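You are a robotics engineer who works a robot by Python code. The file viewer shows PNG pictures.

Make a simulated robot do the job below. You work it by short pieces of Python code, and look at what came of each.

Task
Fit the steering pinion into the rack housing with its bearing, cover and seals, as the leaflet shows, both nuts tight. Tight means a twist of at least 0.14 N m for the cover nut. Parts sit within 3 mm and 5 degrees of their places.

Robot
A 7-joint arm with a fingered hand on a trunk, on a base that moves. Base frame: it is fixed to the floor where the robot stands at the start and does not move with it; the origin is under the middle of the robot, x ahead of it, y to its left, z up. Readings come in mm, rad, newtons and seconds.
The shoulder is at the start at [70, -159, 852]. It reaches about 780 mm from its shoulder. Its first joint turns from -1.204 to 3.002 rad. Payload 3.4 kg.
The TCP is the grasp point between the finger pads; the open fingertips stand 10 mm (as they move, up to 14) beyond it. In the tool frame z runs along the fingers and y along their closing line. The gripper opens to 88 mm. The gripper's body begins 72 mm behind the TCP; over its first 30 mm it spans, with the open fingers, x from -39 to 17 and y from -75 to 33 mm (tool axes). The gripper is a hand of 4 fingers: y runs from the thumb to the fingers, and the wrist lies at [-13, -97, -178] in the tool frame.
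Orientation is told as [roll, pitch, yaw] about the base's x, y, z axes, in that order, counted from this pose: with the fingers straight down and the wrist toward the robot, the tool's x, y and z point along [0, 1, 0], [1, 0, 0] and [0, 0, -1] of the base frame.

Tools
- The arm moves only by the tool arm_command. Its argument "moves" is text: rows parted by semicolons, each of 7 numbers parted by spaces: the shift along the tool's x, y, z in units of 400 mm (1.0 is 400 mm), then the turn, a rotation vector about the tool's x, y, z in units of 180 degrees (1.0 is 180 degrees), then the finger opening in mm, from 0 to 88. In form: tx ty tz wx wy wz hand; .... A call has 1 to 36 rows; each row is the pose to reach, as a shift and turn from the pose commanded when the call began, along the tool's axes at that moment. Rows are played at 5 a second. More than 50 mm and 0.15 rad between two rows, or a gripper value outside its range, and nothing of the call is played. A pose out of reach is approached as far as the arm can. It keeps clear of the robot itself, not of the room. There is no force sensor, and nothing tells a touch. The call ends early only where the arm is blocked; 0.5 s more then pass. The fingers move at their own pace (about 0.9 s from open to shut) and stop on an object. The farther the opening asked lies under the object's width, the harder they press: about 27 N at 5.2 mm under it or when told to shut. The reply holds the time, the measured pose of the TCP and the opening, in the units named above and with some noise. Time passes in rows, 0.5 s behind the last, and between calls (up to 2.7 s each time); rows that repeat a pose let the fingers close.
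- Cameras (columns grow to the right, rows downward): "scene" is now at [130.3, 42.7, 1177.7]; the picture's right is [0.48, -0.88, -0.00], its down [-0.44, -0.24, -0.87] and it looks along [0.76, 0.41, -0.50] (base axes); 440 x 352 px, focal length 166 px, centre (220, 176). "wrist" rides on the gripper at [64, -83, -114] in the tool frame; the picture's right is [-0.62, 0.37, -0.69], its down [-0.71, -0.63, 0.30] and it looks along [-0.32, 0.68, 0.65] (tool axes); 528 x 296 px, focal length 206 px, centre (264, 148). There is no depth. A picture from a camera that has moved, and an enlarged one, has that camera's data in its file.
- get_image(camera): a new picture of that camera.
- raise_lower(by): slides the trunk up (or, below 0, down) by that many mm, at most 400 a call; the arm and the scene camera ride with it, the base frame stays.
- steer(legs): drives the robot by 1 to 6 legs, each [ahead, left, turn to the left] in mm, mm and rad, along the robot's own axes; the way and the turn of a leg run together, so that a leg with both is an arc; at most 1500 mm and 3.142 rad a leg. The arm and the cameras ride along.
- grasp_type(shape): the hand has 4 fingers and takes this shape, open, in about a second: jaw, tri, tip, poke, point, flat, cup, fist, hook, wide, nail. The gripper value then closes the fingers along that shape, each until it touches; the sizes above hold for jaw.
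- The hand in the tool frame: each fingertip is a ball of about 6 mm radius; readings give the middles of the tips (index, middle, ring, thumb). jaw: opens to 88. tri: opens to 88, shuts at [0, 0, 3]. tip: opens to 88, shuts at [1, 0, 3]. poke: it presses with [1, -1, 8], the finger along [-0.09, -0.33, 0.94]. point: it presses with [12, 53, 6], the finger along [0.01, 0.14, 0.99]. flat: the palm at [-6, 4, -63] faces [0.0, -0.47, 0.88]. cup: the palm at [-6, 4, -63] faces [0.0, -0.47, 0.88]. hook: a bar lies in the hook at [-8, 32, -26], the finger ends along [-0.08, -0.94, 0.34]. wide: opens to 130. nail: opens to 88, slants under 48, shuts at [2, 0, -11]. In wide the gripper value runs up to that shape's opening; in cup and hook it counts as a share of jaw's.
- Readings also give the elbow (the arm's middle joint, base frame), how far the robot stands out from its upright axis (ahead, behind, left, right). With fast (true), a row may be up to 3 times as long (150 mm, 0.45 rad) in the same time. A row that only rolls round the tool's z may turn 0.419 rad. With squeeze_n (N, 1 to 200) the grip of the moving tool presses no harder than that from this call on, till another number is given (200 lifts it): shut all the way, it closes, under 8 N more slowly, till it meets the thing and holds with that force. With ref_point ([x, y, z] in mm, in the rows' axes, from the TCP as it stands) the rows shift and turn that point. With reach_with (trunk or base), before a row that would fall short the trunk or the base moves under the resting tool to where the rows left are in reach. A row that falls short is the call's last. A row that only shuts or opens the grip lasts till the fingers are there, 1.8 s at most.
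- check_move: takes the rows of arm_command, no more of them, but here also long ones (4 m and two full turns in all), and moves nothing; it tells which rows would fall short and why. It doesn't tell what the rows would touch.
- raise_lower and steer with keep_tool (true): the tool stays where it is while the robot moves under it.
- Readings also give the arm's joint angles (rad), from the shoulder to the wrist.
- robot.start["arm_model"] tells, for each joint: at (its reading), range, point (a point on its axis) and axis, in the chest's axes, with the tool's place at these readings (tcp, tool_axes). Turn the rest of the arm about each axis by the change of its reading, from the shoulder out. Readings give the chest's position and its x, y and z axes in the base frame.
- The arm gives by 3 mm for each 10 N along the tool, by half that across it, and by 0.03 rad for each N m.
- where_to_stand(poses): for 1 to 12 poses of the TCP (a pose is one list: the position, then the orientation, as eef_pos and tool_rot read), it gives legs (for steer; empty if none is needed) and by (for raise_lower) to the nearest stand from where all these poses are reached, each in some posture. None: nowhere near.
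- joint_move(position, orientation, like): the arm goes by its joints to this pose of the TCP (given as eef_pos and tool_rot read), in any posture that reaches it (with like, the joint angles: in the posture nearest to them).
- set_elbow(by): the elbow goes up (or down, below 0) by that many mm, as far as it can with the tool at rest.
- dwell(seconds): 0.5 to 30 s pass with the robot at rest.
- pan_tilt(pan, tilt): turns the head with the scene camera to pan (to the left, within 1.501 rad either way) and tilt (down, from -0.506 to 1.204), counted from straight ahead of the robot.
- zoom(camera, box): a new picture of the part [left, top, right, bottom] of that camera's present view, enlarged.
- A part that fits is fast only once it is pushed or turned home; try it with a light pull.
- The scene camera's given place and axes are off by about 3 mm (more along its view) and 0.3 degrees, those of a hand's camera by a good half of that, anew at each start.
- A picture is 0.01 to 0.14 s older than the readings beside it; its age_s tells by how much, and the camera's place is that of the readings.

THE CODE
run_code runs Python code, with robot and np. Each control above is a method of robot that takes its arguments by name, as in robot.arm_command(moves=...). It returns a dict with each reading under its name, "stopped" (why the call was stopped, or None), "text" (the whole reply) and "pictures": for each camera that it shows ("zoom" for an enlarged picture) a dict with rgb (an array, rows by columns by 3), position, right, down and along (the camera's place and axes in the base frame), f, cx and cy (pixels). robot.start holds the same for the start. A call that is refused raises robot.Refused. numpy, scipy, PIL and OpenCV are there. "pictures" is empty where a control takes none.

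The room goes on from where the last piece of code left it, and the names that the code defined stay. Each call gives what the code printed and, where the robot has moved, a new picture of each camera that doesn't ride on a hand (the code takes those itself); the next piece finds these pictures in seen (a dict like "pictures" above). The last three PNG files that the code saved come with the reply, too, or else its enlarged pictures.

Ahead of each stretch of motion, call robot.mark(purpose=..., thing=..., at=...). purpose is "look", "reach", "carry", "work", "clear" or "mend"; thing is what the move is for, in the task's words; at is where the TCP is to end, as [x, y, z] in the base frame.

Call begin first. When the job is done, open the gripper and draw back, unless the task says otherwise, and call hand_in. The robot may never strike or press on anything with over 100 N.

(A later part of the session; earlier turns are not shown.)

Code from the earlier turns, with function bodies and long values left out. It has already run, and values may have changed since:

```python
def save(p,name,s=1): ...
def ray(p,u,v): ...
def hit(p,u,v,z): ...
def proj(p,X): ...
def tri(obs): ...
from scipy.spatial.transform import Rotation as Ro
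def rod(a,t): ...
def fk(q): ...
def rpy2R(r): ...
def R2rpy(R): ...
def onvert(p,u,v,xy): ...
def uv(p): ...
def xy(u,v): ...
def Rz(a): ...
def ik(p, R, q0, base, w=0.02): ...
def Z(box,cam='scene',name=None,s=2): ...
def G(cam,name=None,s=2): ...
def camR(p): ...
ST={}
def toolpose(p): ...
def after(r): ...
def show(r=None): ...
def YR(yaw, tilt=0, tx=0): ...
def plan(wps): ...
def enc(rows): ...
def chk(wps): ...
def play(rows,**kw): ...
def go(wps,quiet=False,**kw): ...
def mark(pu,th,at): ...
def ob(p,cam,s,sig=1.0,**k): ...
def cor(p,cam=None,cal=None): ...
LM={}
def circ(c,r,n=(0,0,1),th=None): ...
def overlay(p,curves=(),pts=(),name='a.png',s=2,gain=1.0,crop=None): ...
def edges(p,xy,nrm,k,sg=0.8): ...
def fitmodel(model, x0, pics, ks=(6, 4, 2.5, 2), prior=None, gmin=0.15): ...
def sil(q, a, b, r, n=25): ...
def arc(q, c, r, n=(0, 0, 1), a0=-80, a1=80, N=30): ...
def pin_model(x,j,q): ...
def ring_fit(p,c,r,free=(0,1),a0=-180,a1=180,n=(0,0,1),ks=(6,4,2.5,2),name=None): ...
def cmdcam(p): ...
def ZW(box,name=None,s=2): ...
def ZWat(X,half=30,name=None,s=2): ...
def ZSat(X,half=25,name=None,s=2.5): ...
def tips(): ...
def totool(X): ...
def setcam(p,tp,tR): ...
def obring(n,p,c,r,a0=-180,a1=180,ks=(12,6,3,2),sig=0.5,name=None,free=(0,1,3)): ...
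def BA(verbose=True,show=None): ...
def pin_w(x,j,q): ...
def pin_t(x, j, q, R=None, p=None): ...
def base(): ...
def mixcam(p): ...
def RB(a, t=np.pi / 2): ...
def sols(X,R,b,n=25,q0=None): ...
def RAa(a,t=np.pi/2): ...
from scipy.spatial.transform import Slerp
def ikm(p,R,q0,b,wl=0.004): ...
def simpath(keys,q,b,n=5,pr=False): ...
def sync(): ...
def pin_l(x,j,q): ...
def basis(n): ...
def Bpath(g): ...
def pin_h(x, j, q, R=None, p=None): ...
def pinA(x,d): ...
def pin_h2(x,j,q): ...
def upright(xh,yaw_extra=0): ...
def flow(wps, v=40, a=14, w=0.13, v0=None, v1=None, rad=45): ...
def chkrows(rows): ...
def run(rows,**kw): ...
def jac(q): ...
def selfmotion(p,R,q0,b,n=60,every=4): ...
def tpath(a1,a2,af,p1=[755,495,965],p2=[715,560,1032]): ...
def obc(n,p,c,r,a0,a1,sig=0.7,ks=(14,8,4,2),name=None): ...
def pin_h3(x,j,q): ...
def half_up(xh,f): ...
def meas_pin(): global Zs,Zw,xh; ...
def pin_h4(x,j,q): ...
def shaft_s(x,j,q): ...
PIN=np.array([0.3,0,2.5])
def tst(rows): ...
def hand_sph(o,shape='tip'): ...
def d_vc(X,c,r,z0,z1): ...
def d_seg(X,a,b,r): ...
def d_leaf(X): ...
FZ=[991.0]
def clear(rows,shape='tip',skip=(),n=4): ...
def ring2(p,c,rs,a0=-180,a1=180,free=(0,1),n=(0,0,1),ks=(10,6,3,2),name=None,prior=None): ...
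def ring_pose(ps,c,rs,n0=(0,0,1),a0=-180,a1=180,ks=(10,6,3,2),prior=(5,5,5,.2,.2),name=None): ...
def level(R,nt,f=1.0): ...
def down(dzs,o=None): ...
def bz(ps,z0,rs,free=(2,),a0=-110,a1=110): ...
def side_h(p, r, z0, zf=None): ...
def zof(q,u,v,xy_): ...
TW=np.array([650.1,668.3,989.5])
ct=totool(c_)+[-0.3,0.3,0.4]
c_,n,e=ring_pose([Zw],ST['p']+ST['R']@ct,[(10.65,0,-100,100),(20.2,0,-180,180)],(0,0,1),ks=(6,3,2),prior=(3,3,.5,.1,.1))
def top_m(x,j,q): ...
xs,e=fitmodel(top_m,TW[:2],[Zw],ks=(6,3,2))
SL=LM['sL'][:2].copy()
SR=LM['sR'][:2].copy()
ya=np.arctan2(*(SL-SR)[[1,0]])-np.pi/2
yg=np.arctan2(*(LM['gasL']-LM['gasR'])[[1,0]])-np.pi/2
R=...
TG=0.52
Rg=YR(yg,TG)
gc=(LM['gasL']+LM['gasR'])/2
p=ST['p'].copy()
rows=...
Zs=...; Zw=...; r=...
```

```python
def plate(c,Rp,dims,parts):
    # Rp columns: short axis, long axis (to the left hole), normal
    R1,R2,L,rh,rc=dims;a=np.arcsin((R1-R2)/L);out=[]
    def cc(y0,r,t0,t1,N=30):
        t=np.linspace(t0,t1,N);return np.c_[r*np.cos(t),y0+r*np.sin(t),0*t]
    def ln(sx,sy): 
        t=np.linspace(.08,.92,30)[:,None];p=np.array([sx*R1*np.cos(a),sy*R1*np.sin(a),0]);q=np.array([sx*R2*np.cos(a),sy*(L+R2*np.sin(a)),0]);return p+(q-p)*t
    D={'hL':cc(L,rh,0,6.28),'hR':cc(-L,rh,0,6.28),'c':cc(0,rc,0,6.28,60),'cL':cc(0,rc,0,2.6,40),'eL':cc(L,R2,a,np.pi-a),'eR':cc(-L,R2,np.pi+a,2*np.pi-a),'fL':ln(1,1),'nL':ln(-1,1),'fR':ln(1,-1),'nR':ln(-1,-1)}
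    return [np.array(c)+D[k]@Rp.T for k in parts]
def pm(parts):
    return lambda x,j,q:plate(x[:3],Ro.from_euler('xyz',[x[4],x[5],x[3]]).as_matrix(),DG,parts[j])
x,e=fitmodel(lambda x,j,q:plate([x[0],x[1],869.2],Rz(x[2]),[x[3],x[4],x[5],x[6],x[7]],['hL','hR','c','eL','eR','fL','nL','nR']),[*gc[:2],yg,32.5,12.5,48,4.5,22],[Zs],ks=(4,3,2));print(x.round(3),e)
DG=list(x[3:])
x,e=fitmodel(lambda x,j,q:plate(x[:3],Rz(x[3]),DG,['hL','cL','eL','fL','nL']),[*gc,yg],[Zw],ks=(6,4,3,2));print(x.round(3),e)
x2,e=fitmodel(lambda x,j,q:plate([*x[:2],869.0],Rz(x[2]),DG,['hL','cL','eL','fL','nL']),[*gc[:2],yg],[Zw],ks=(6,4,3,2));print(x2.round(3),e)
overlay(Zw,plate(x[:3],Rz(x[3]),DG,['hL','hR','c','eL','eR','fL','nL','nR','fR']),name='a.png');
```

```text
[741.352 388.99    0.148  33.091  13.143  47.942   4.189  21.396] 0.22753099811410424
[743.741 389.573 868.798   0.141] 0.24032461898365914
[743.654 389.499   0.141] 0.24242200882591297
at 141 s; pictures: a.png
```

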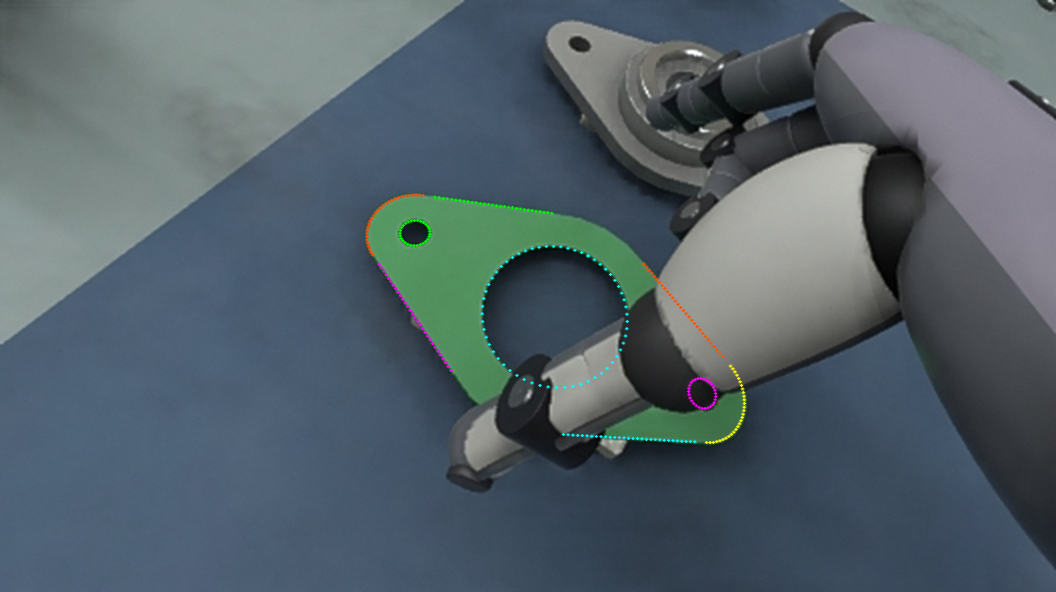

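```python
Rg=YR(0.141,TG);PG=np.array([0,0,2.4]);g=np.array([743.6,389.5,867.8])-Rg@PG
rows=flow([(g+[0,0,14],Rg,75),(g,Rg,74)],v=16,a=6,v1=3,rad=3)+[(g,Rg,74),(g,Rg,0),(g,Rg,0),(g,Rg,0),(g,Rg,0)]
run(rows,squeeze_n=6)
Zw=ZW([110,100,350,280]);Zs=ZSat(gc+[0,0,10],22,'b.png')
xg,e=fitmodel(pm([['hL','cL','eL','fL','nL','eR','nR']]),[743.6,389.5,868.9,.141,0,0],[Zw],ks=(8,4,3,2),prior=[3,3,2,.05,.05,.05]);print(xg.round(3),e)
overlay(Zw,pm([['hL','hR','c','eL','eR','fL','nL','nR','fR']])(xg,0,0),tips(),name='a.png');
```

```text
t 143.7 stop None eef [742.3, 389.2, 870.6] [0.518, 0.0, 0.148] cam-derived [742.2 388.5 870.7] [0.5192 0.0044 0.1472] 
 cmd [743.8 388.3 869.9] [0.52  0.    0.141] w 78.1 [[-0.3, 38.1, 5.0], [-7.5, -2.3, -48.9], [-21.3, -3.5, -54.3], [1.4, -38.1, 4.3]] 
 q [1.473, 1.658, 1.368, 2.012, -1.731, -0.496, 0.806] elbow [440.0, 105.4, 1098.7] chest z 1108.5
[743.612 390.506 868.984   0.15    0.      0.007] 0.22468306778917466
at 144 s; pictures: scene, b.png, a.png
```

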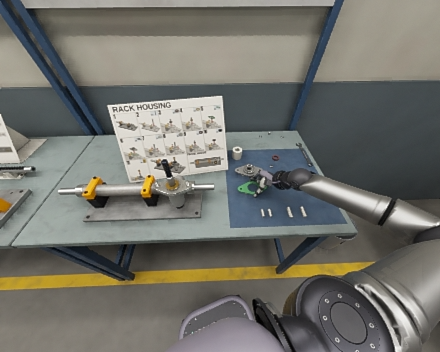

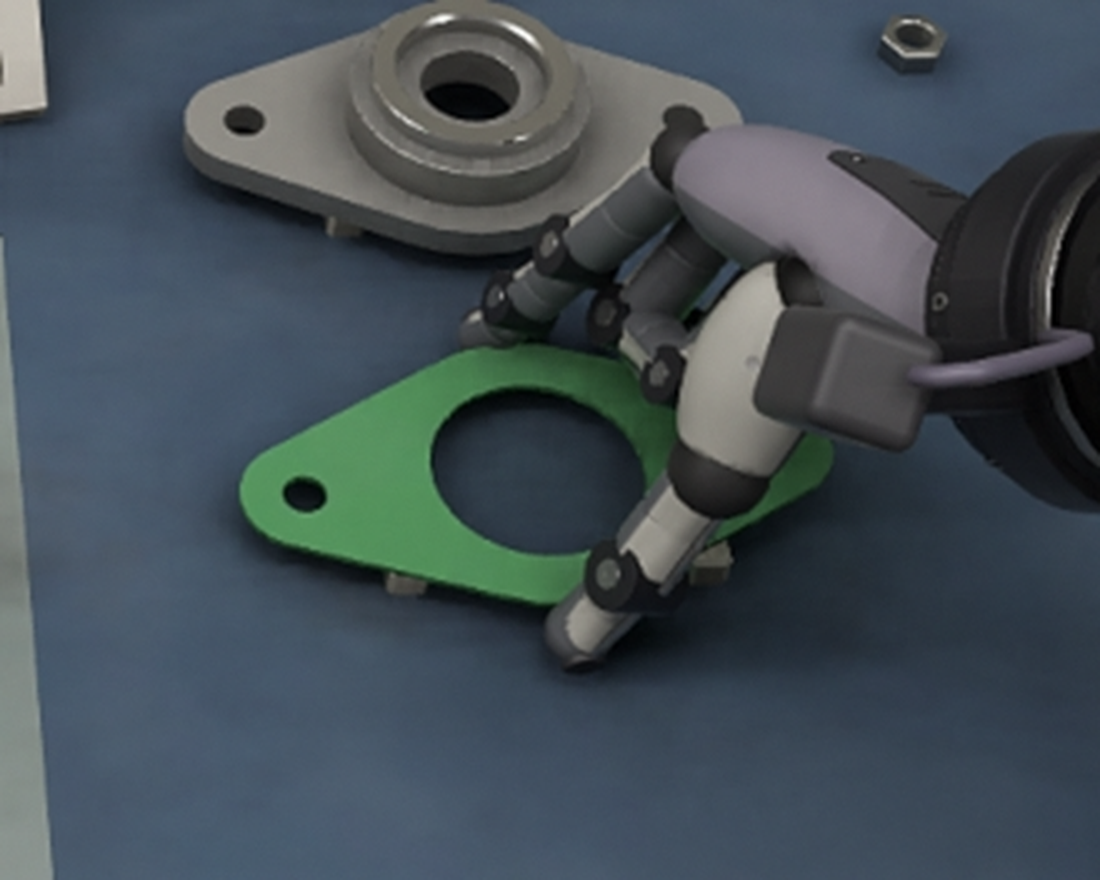

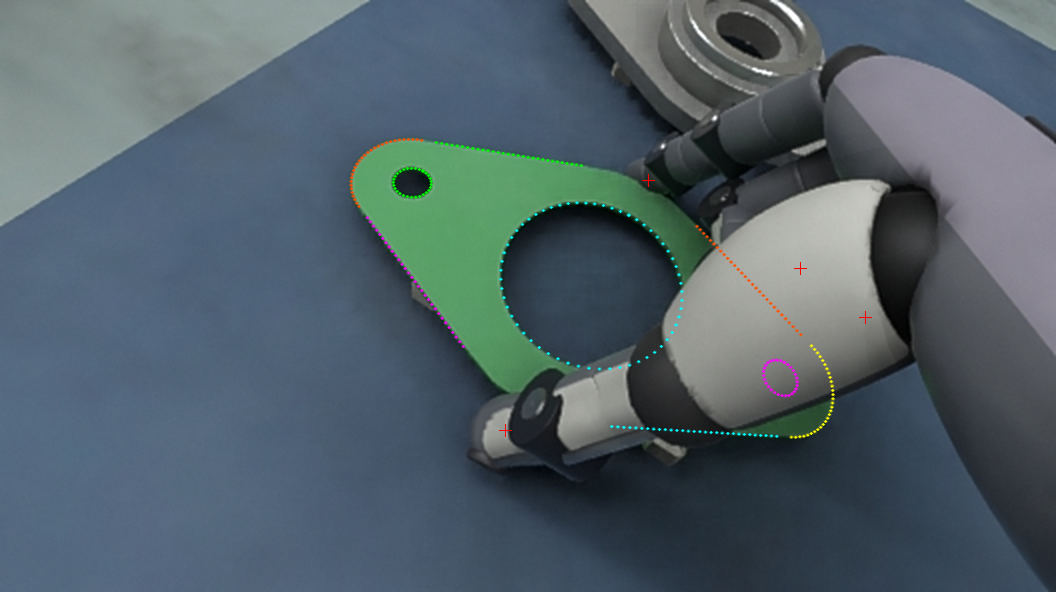

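```python
mark('carry','gasket',[650,668,1003])
p=ST['p'].copy();R=ST['R']
run([(p+[0,0,d],R,0) for d in (3,8,15,23,30)])
Zw=ZW([110,100,350,280]);Zs=ZSat(gc+[0,0,40],22)
GP=[['hL','cL','eL','fL','nL','eR','nR'],['hL','cL','eL','fL','nL']]
xg,e=fitmodel(pm(GP),xg+[0,0,30,0,0,0],[Zw],ks=(12,8,4,3,2),prior=[3,3,2,.05,.1,.1]);print(xg.round(3),e)
ALL=[['hL','hR','c','eL','eR','fL','nL','nR','fR']]
overlay(Zw,pm(ALL)(xg,0,0),tips(),name='a.png');overlay(Zs,pm(ALL)(xg,0,0),tips(),name='b.png',s=2.5);
```

```text
t 145.3 stop None eef [743.4, 388.0, 901.2] [0.518, 0.0, 0.148] cam-derived [742.7 388.8 902.1] [ 0.5175 -0.      0.148 ] 
 cmd [743.8 388.3 899.9] [0.52  0.    0.141] w 68.6 [[-1.1, 36.6, 3.7], [-7.5, -2.3, -48.9], [-21.2, -2.4, -54.2], [-0.2, -36.8, 3.4]] 
 q [1.525, 1.684, 1.419, 2.039, -1.679, -0.59, 0.789] elbow [430.5, 104.3, 1103.5] chest z 1108.5
[744.293 388.794 900.411   0.146  -0.004  -0.007] 0.24103738236504096
at 145 s; pictures: scene, a.png, b.png
```

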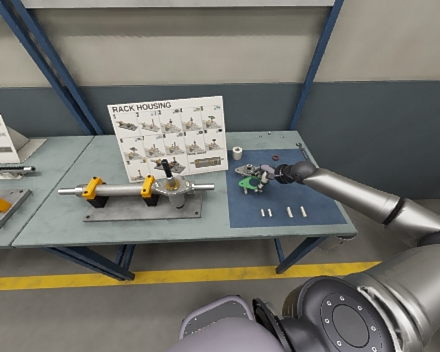

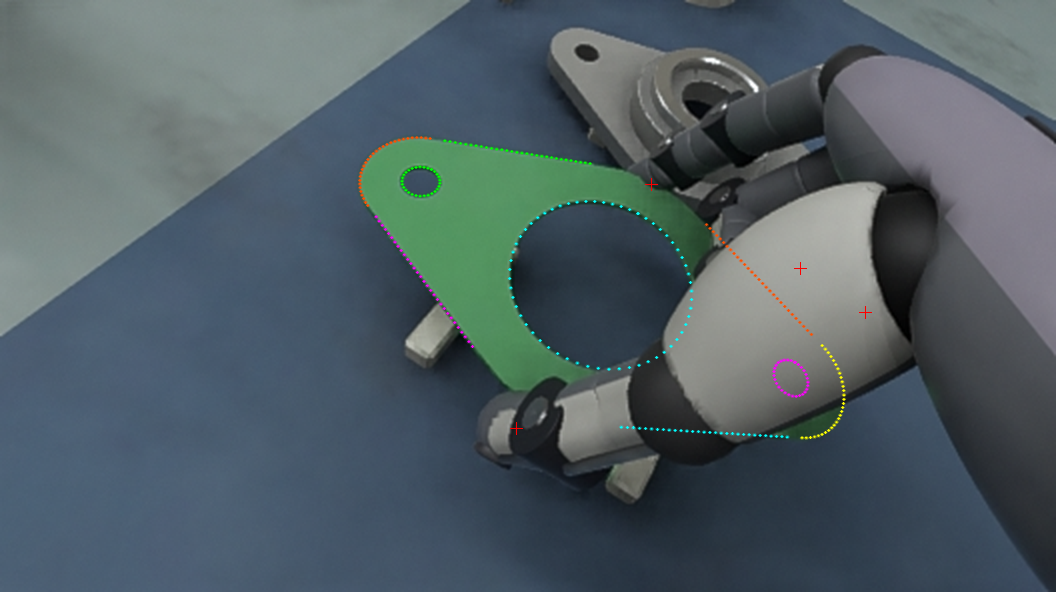

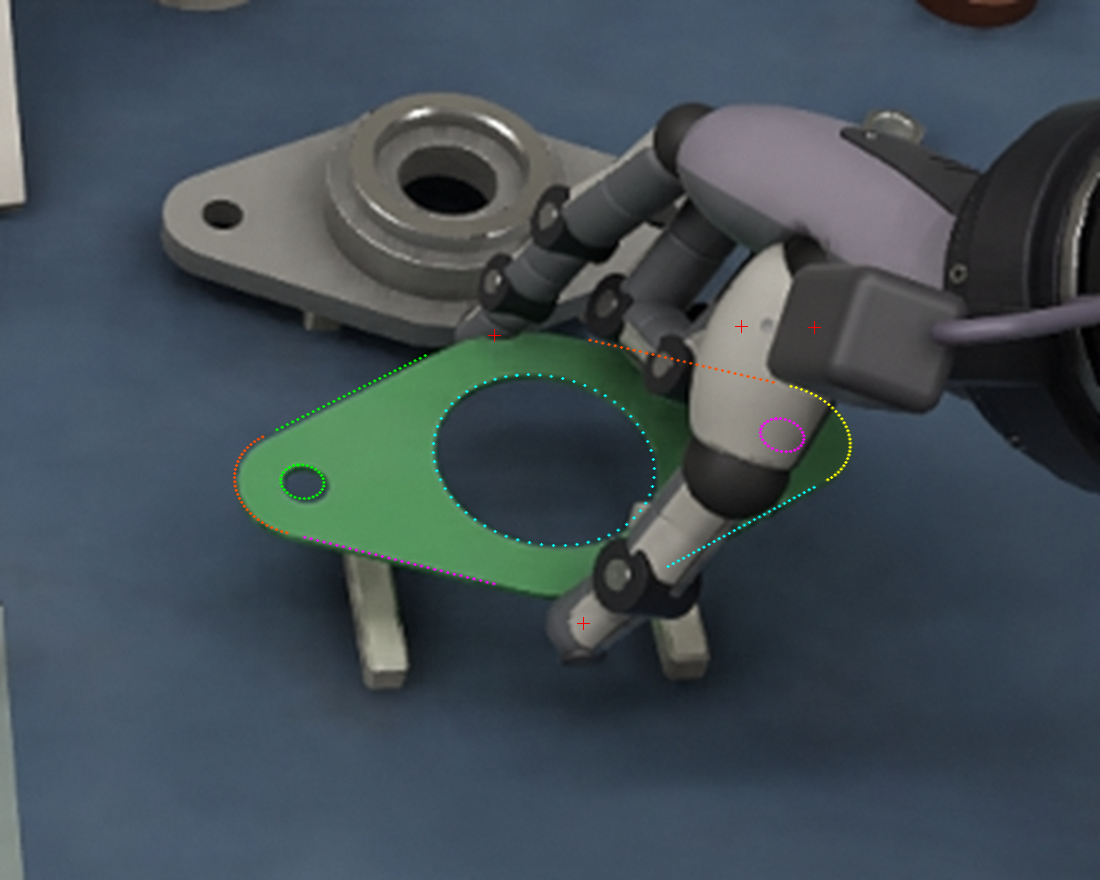

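```python
def inhand(x):
    Rp=Ro.from_euler('xyz',[x[4],x[5],x[3]]).as_matrix();return totool(x[:3]),ST['R'].T@Rp
def pose_for(c,yaw,ct,Rpt):
    R=Rz(yaw)@Rpt.T;return np.array(c,float)-R@ct,R
def x_of(ct,Rpt):
    e=Ro.from_matrix(ST['R']@Rpt).as_euler('xyz');return np.array([*(ST['p']+ST['R']@ct),e[2],e[0],e[1]])
ct,Rpt=inhand(xg);C0=(SL+SR)/2
wp=[(*pose_for([742,410,990],0.13,ct,Rpt),0),(*pose_for([690,560,1125],0.08,ct,Rpt),0),(*pose_for([*C0,1125],ya,ct,Rpt),0),(*pose_for([*C0,1019],ya,ct,Rpt),0)]
rows=flow(wp,v=28,a=6,w=0.1,v0=10,rad=18)
print(clear([(a,b,62) for a,b,c in rows]));print(np.array([(r_[0]+r_[1]@ct) for r_ in rows]).round())
if chkrows(rows):
    run(rows)
    Zw=ZW([110,100,350,280]);Zs=ZSat([*TW[:2],1020],26,'b.png')
    xg,e=fitmodel(pm([['hL','eL','fL','nL','eR','nR']]),x_of(ct,Rpt),[Zw],ks=(8,4,3,2),prior=[3,3,2,.05,.1,.1]);print(xg.round(3),e)
    overlay(Zw,pm(ALL)(xg,0,0),[LM['sL'],LM['sR']],name='a.png');
```

```text
[(4.0, 'shaft', 'mid', 21), (17.0, 'studs', 'ring', 21), (21.0, 'flange', 'itip', 21), (29.2, 'cover', 'idip', 0)]
[[ 744.  391.  909.]
 [ 744.  394.  924.]
 [ 743.  399.  945.]
 [ 742.  406.  971.]
 [ 740.  417.  995.]
 [ 733.  436. 1014.]
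 [ 726.  456. 1032.]
 [ 719.  476. 1050.]
 [ 712.  497. 1068.]
 [ 705.  517. 1086.]
 [ 698.  537. 1104.]
 [ 691.  557. 1121.]
 [ 682.  582. 1125.]
 [ 672.  609. 1125.]
 [ 663.  635. 1125.]
 [ 654.  660. 1124.]
 [ 651.  669. 1105.]
 [ 651.  669. 1077.]
 [ 651.  669. 1054.]
 [ 651.  669. 1036.]
 [ 651.  669. 1025.]
 [ 651.  669. 1019.]]
22 every row is in reach
t 151.1 stop None eef [650.6, 669.1, 1018.0] [0.525, 0.01, 0.054] cam-derived [ 650.3  668.8 1018. ] [0.5242 0.0086 0.056 ] 
 cmd [ 650.   668.3 1018.5] [0.5237 0.0071 0.0574] w 62.5 [[-0.1, 36.0, 3.8], [-7.5, -2.3, -48.9], [-21.2, -2.4, -54.2], [0.0, -36.1, 1.9]] 
 q [1.723, 0.815, 1.628, 2.206, -2.124, -1.319, 1.979] elbow [591.0, 274.4, 1140.1] chest z 1105.0
[ 650.598  666.881 1021.065    0.081    0.121    0.015] 0.2374846547166722
at 151 s; pictures: scene, b.png, a.png
```

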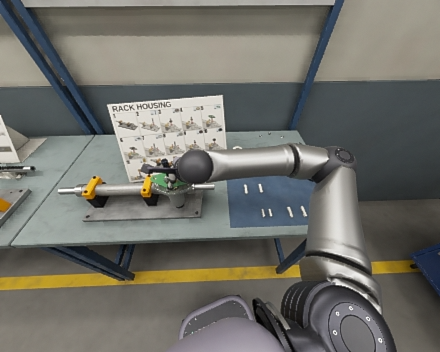

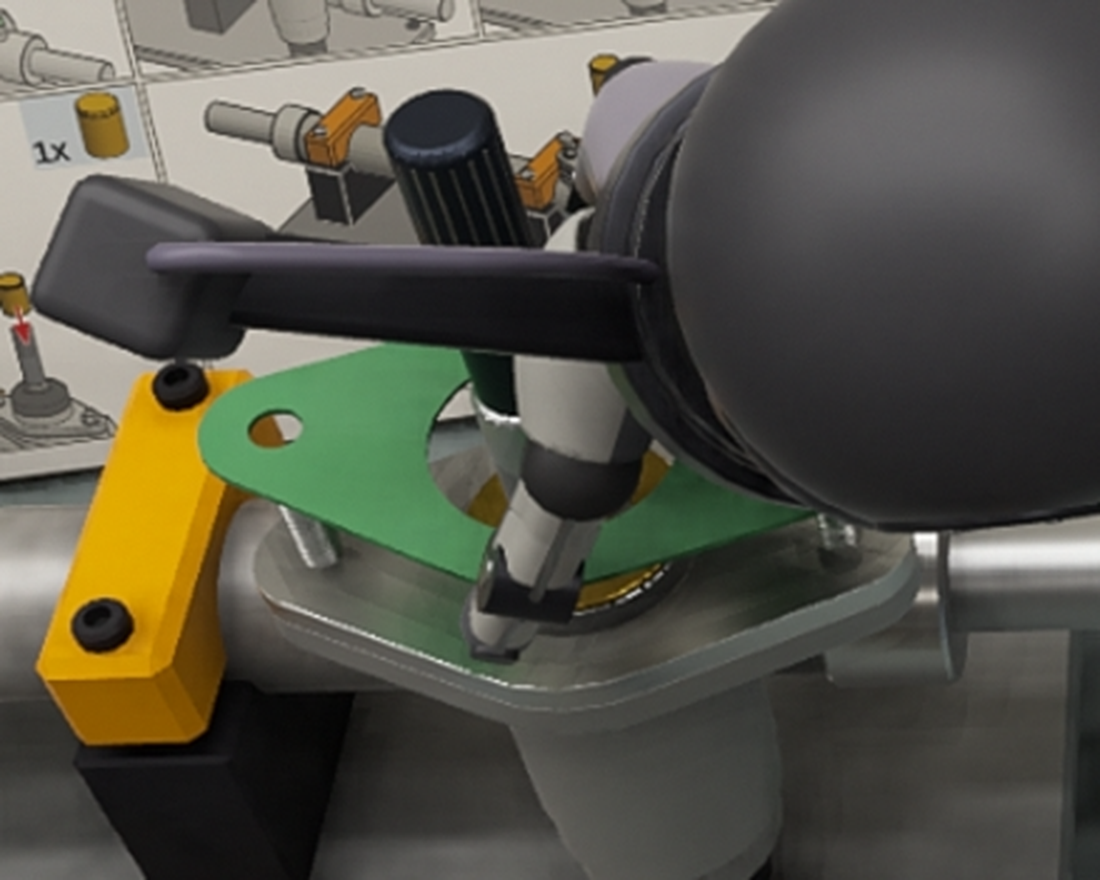

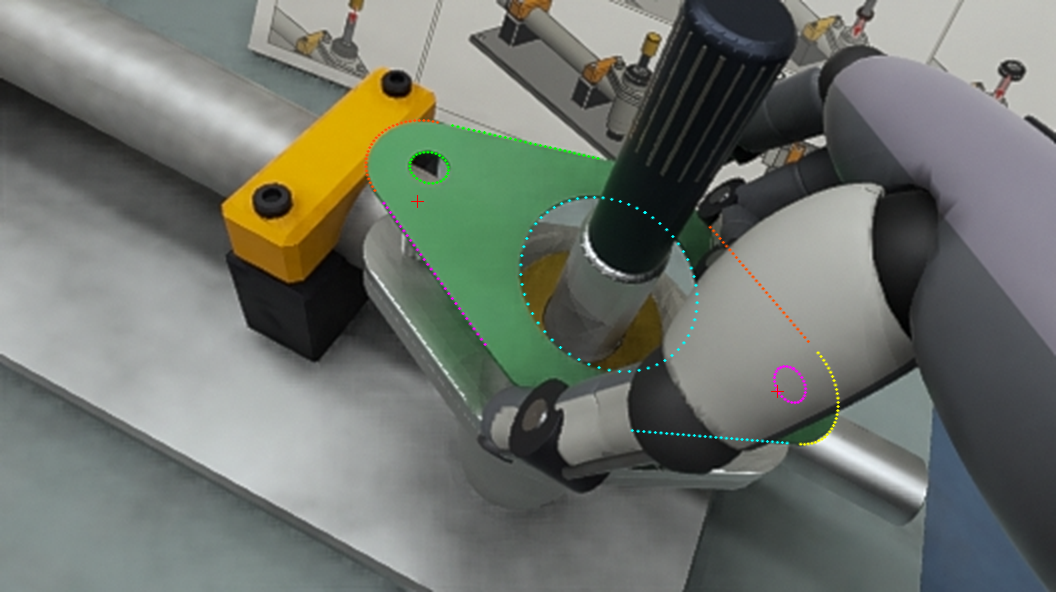

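```python
Zw=ZW([150,110,310,260])
def env_m(x,j,q):
    c=np.array([x[0],x[1],0.]);T=np.array([*C0,0])+c
    return sil(q,T+[0,0,1045],T+[0,0,1092],8.45)+[arc(q,T+[0,0,1036.3+x[2]],8.45,(0,0,1),-70,70)]+plate(T+[0,0,989.5+x[2]],Rz(ya),DG,['nL'])
xe,e=fitmodel(env_m,[0,0,0],[Zw],ks=(8,4,3,2),prior=[3,3,1]);print('env offset',xe.round(2),e)
xg,e=fitmodel(pm([['hL','eL','fL','nL']]),xg,[Zw],ks=(4,3,2),prior=[1,1,1,.02,.03,.03]);print(xg.round(3),e)
overlay(Zw,pm(ALL)(xg,0,0)+env_m(xe,0,cor(Zw)),name='a.png',gain=1.3)
xs_,e=fitmodel(pm([['hL','eL','nL']]),xg,[Zs],ks=(5,3,2),prior=[3,3,.3,.005,.005,.005]);print('scene',xs_.round(3),e)
overlay(Zs,pm(ALL)(xs_,0,0)+plate([*C0,989.5],Rz(ya),DG,['nL','nR','eL']),name='b.png',s=2.5,gain=1.3)
Rp=Ro.from_euler('xyz',[xg[4],xg[5],xg[3]]).as_matrix();print('holes',xg[:3]+48*Rp[:,1],xg[:3]-48*Rp[:,1],'studs',SL+xe[:2],SR+xe[:2])
```

```text
env offset [ 0.1  -0.68  0.49] 0.2773585003628757
[ 650.705  666.914 1020.984    0.084    0.123    0.013] 0.2318807519104908
scene [ 649.691  667.195 1020.974    0.085    0.122    0.013] 0.22786075568373765
holes [ 646.79941738  714.39406595 1026.85145837] [ 654.61027088  619.43467864 1015.11666697] studs [647.618687   716.23521578] [653.64262234 619.82593038]
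at 151 s; pictures: a.png, b.png
```

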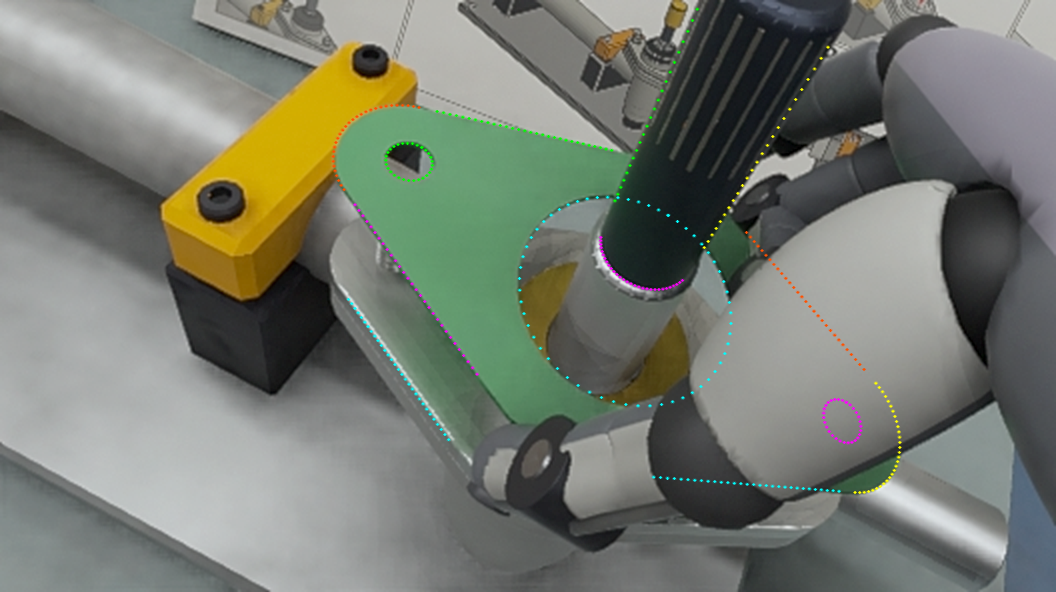

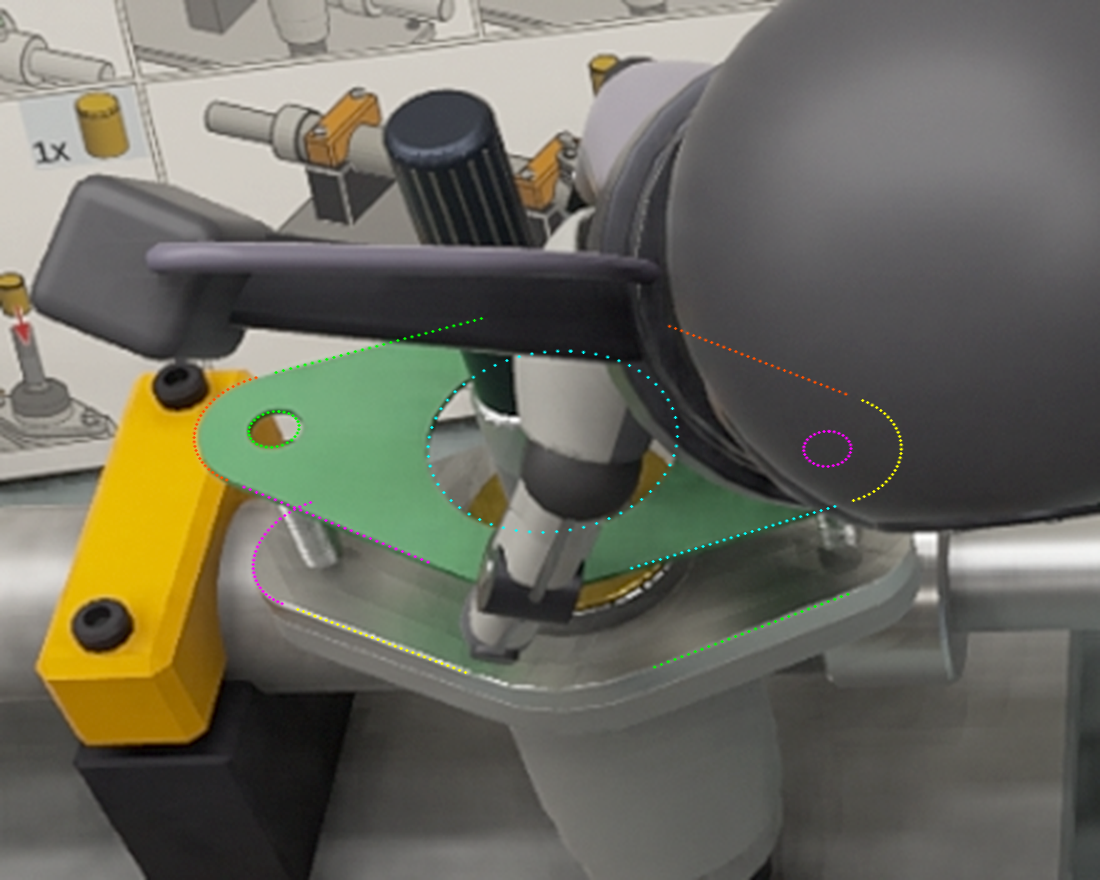

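```python
ct,Rpt=inhand(xg);tc=C0+xe[:2]+[0.4,0]
R=Rz(ya)@rod(np.array([1.,0,0]),0.06)@Rpt.T
rows=[(np.array([*tc,z])-R@ct,R,0) for z in (1019,1017,1015,1013,1011,1009,1007,1005,1003)]
rows[0]=((rows[0][0]+ST['p'])/2,Slerp([0,1],Ro.from_matrix([ST['R'],R]))(.5).as_matrix(),0)
print(clear([(a,b,62) for a,b,c in rows],skip=('flange',)))
run(rows)
Zw=ZW([150,110,310,260]);Zs=ZSat([*TW[:2],1010],24,'b.png')
xg,e=fitmodel(pm([['eL','fL','nL']]),x_of(ct,Rpt),[Zw],ks=(10,6,3,2),prior=[2,2,2,.03,.1,.03]);print(x_of(ct,Rpt).round(3),xg.round(3),e)
overlay(Zw,pm(ALL)(xg,0,0),name='a.png',gain=1.3);
```

```text
[(1.0, 'shaft', 'mid', 2), (7.2, 'studs', 'ring', 8), (37.6, 'rack', 'itip', 8), (78.0, 'clamp', 'itip', 8)]
t 153.2 stop None eef [649.9, 669.1, 999.6] [0.462, -0.006, 0.035] cam-derived [ 650.7  669.1 1000.4] [ 0.4614 -0.0046  0.0369] 
 cmd [ 650.4  669.3 1000.4] [ 0.4615 -0.0074  0.0365] w 62.5 [[-0.1, 36.0, 3.8], [-7.5, -2.3, -48.9], [-21.2, -2.4, -54.2], [0.0, -36.1, 1.9]] 
 q [1.684, 0.773, 1.607, 2.201, -2.182, -1.382, 1.991] elbow [597.3, 287.0, 1134.8] chest z 1110.0
[ 651.031  668.031 1003.       0.062    0.06     0.   ] [ 651.066  667.879 1002.95     0.057    0.054   -0.016] 0.17851738568449751
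at 153 s; pictures: scene, b.png, a.png
```

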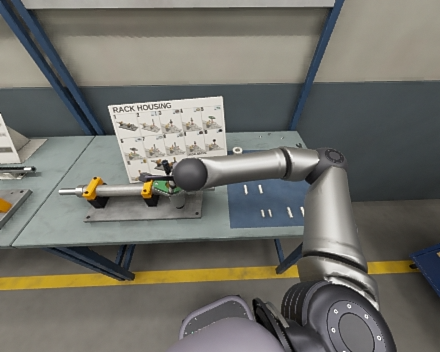

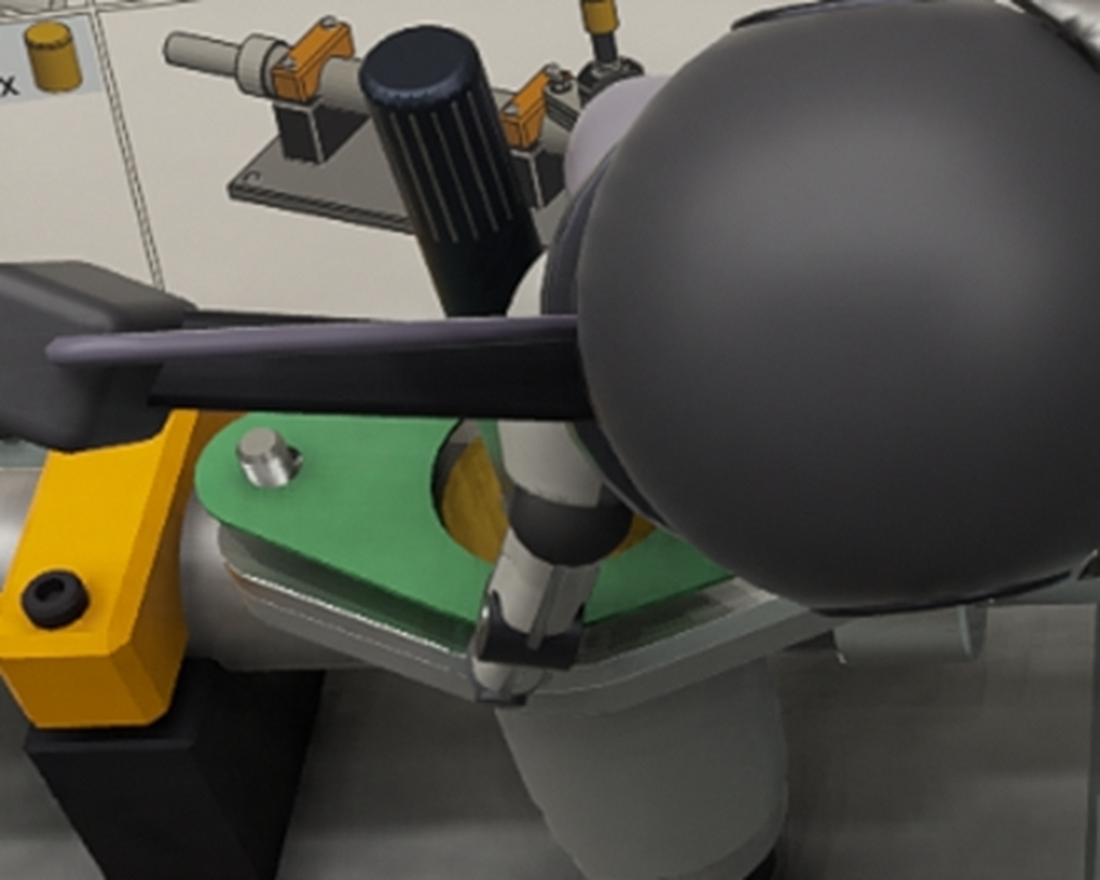

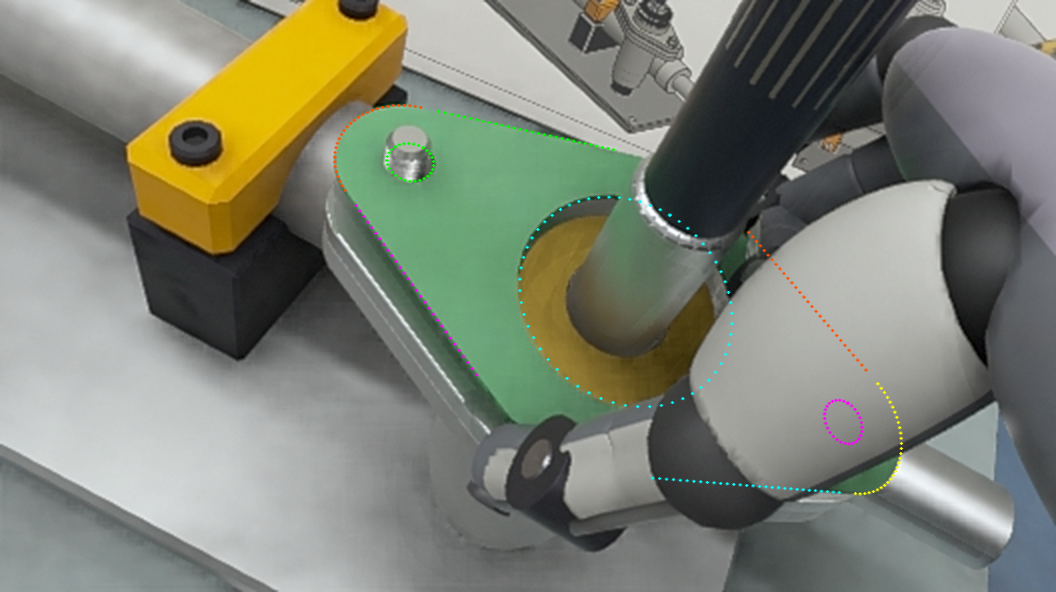

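```python
p=ST['p'].copy();R=ST['R']
mark('clear','gasket',p+[0,-30,40])
run([(p-[0,0,1.5],R,0),(p-[0,0,2.5],R,0),(p-[0,0,2.5],R,0),(p-[0,0,2.5],R,78)])
Zw=ZW([150,110,310,260],'a.png');Zs=ZSat([*TW[:2],1000],24,'b.png')
Zc_=ZSat(LM['boss'],17,'c.png')
```

```text
t 155.3 stop None eef [649.9, 668.2, 997.0] [0.462, -0.006, 0.035] cam-derived [650.3 668.5 996.7] [ 0.4597 -0.0053  0.0376] 
 cmd [650.4 669.3 997.9] [ 0.4615 -0.0074  0.0365] w 78.0 [[0.2, 43.8, 3.6], [-6.9, -3.1, -40.9], [-21.1, -6.0, -46.8], [0.1, -44.6, 2.1]] 
 q [1.681, 0.773, 1.602, 2.203, -2.19, -1.379, 1.997] elbow [596.0, 286.4, 1136.7] chest z 1110.0
at 155 s; pictures: scene, a.png, b.png, c.png
```

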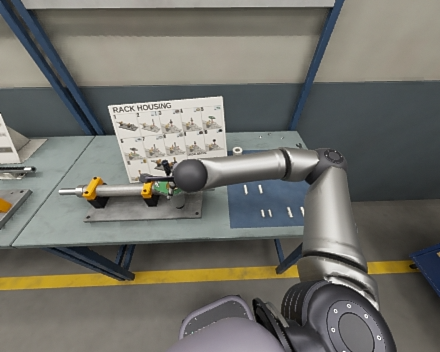

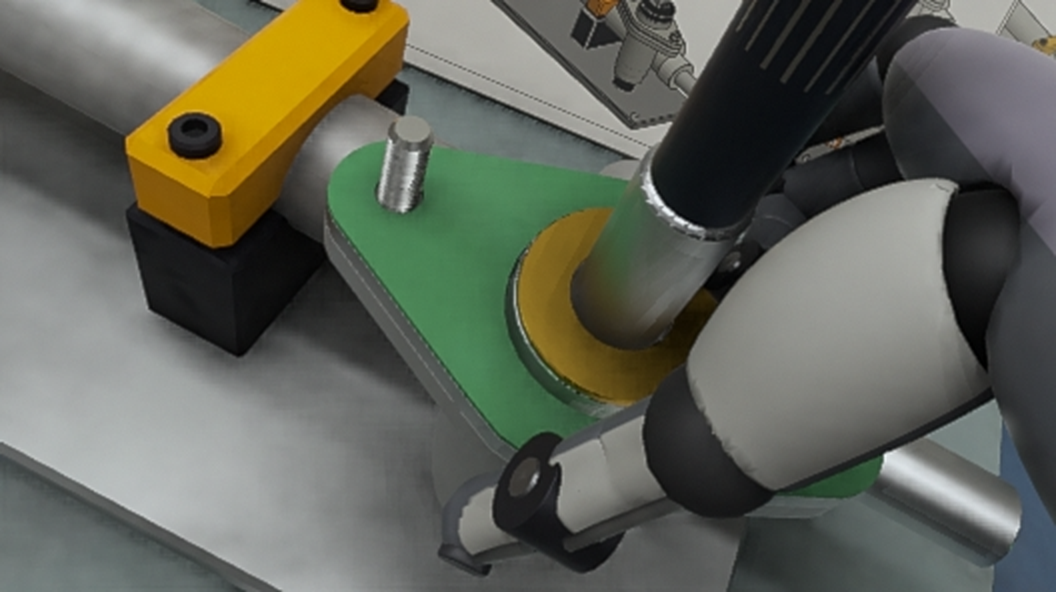

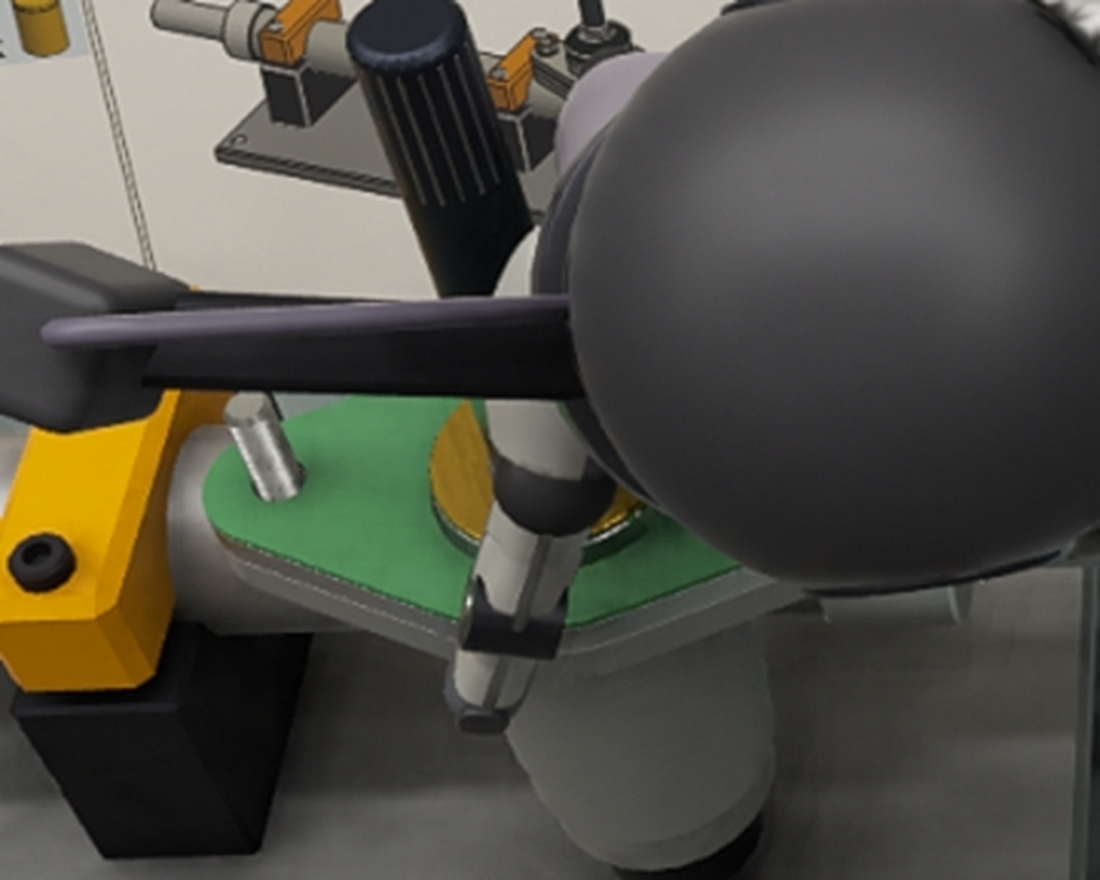

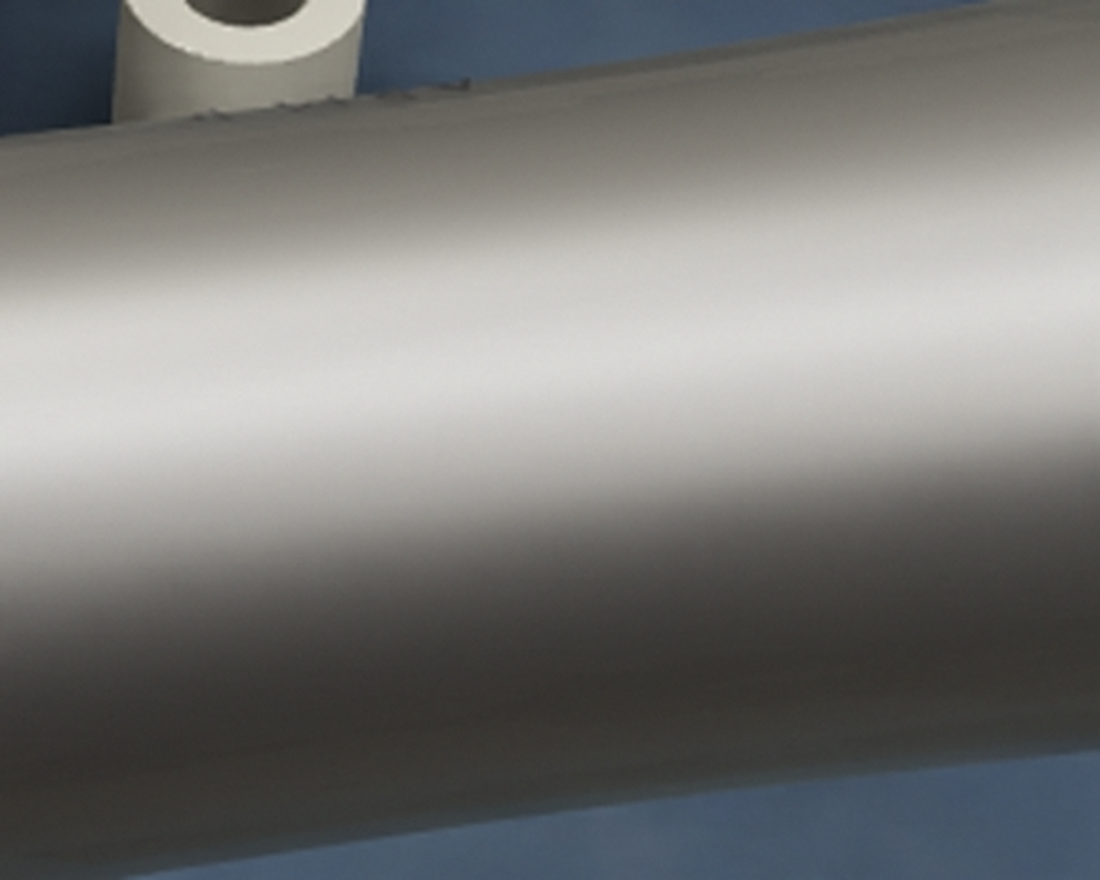

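```python
cc0=(LM['covL']+LM['covR'])/2;yc=np.arctan2(*(LM['covL']-LM['covR'])[[1,0]])-np.pi/2;print(cc0,yc,LM['boss'])
TC=0.56;Rc=YR(yc+0.45,TC);p=ST['p'].copy();FZ[0]=990.5
mark('reach','cover',cc0+[0,0,8])
rows=flow([(p+[0,-4,24],None,78),(p+[10,-55,50],YR(0.15,0.52),74),(cc0+[-25,35,95]-Rc@PIN,Rc,66),(cc0+[0,0,55]-Rc@PIN,Rc,64)],v=42,v0=8,a=10)
print(clear(rows))
if chkrows(rows):
    run(rows)
    Zw=ZW([110,110,350,290]);Zs=ZSat(cc0+[0,0,15],22)
    cv=plate(cc0,Rz(yc),DG,ALL[0])[:2]+[circ(LM['boss'],20)]
    overlay(Zw,cv,tips(),name='a.png',gain=1.2);overlay(Zs,cv,tips(),name='b.png',s=2.5,gain=1.2);Zt=ZSat(TW+[0,0,10],18,'c.png')
```

```text
[834.05127006 397.81739797 874.9719489 ] 0.01801013957466857 [836.13727152 398.55355524 890.03507207]
[(2.5, 'shaft', 'mid', 0), (9.8, 'studs', 'ring', 0), (12.6, 'flange', 'ttip', 0), (33.6, 'cover', 'itip', 12)]
13 every row is in reach
t 158.6 stop None eef [833.7, 395.5, 932.6] [0.558, 0.0, 0.47] cam-derived [834.5 395.4 932.4] [0.5592 0.0005 0.4711] 
 cmd [834.8 396.4 931.9] [0.56  0.    0.468] w 64.1 [[-0.2, 38.6, 3.2], [-6.8, -3.0, -38.9], [-21.7, -5.9, -46.2], [1.3, -39.3, 1.6]] 
 q [1.443, 1.311, 1.644, 1.374, -0.997, -0.894, -0.065] elbow [521.4, 159.8, 1096.7] chest z 1103.9
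at 159 s; pictures: scene, a.png, b.png, c.png
```

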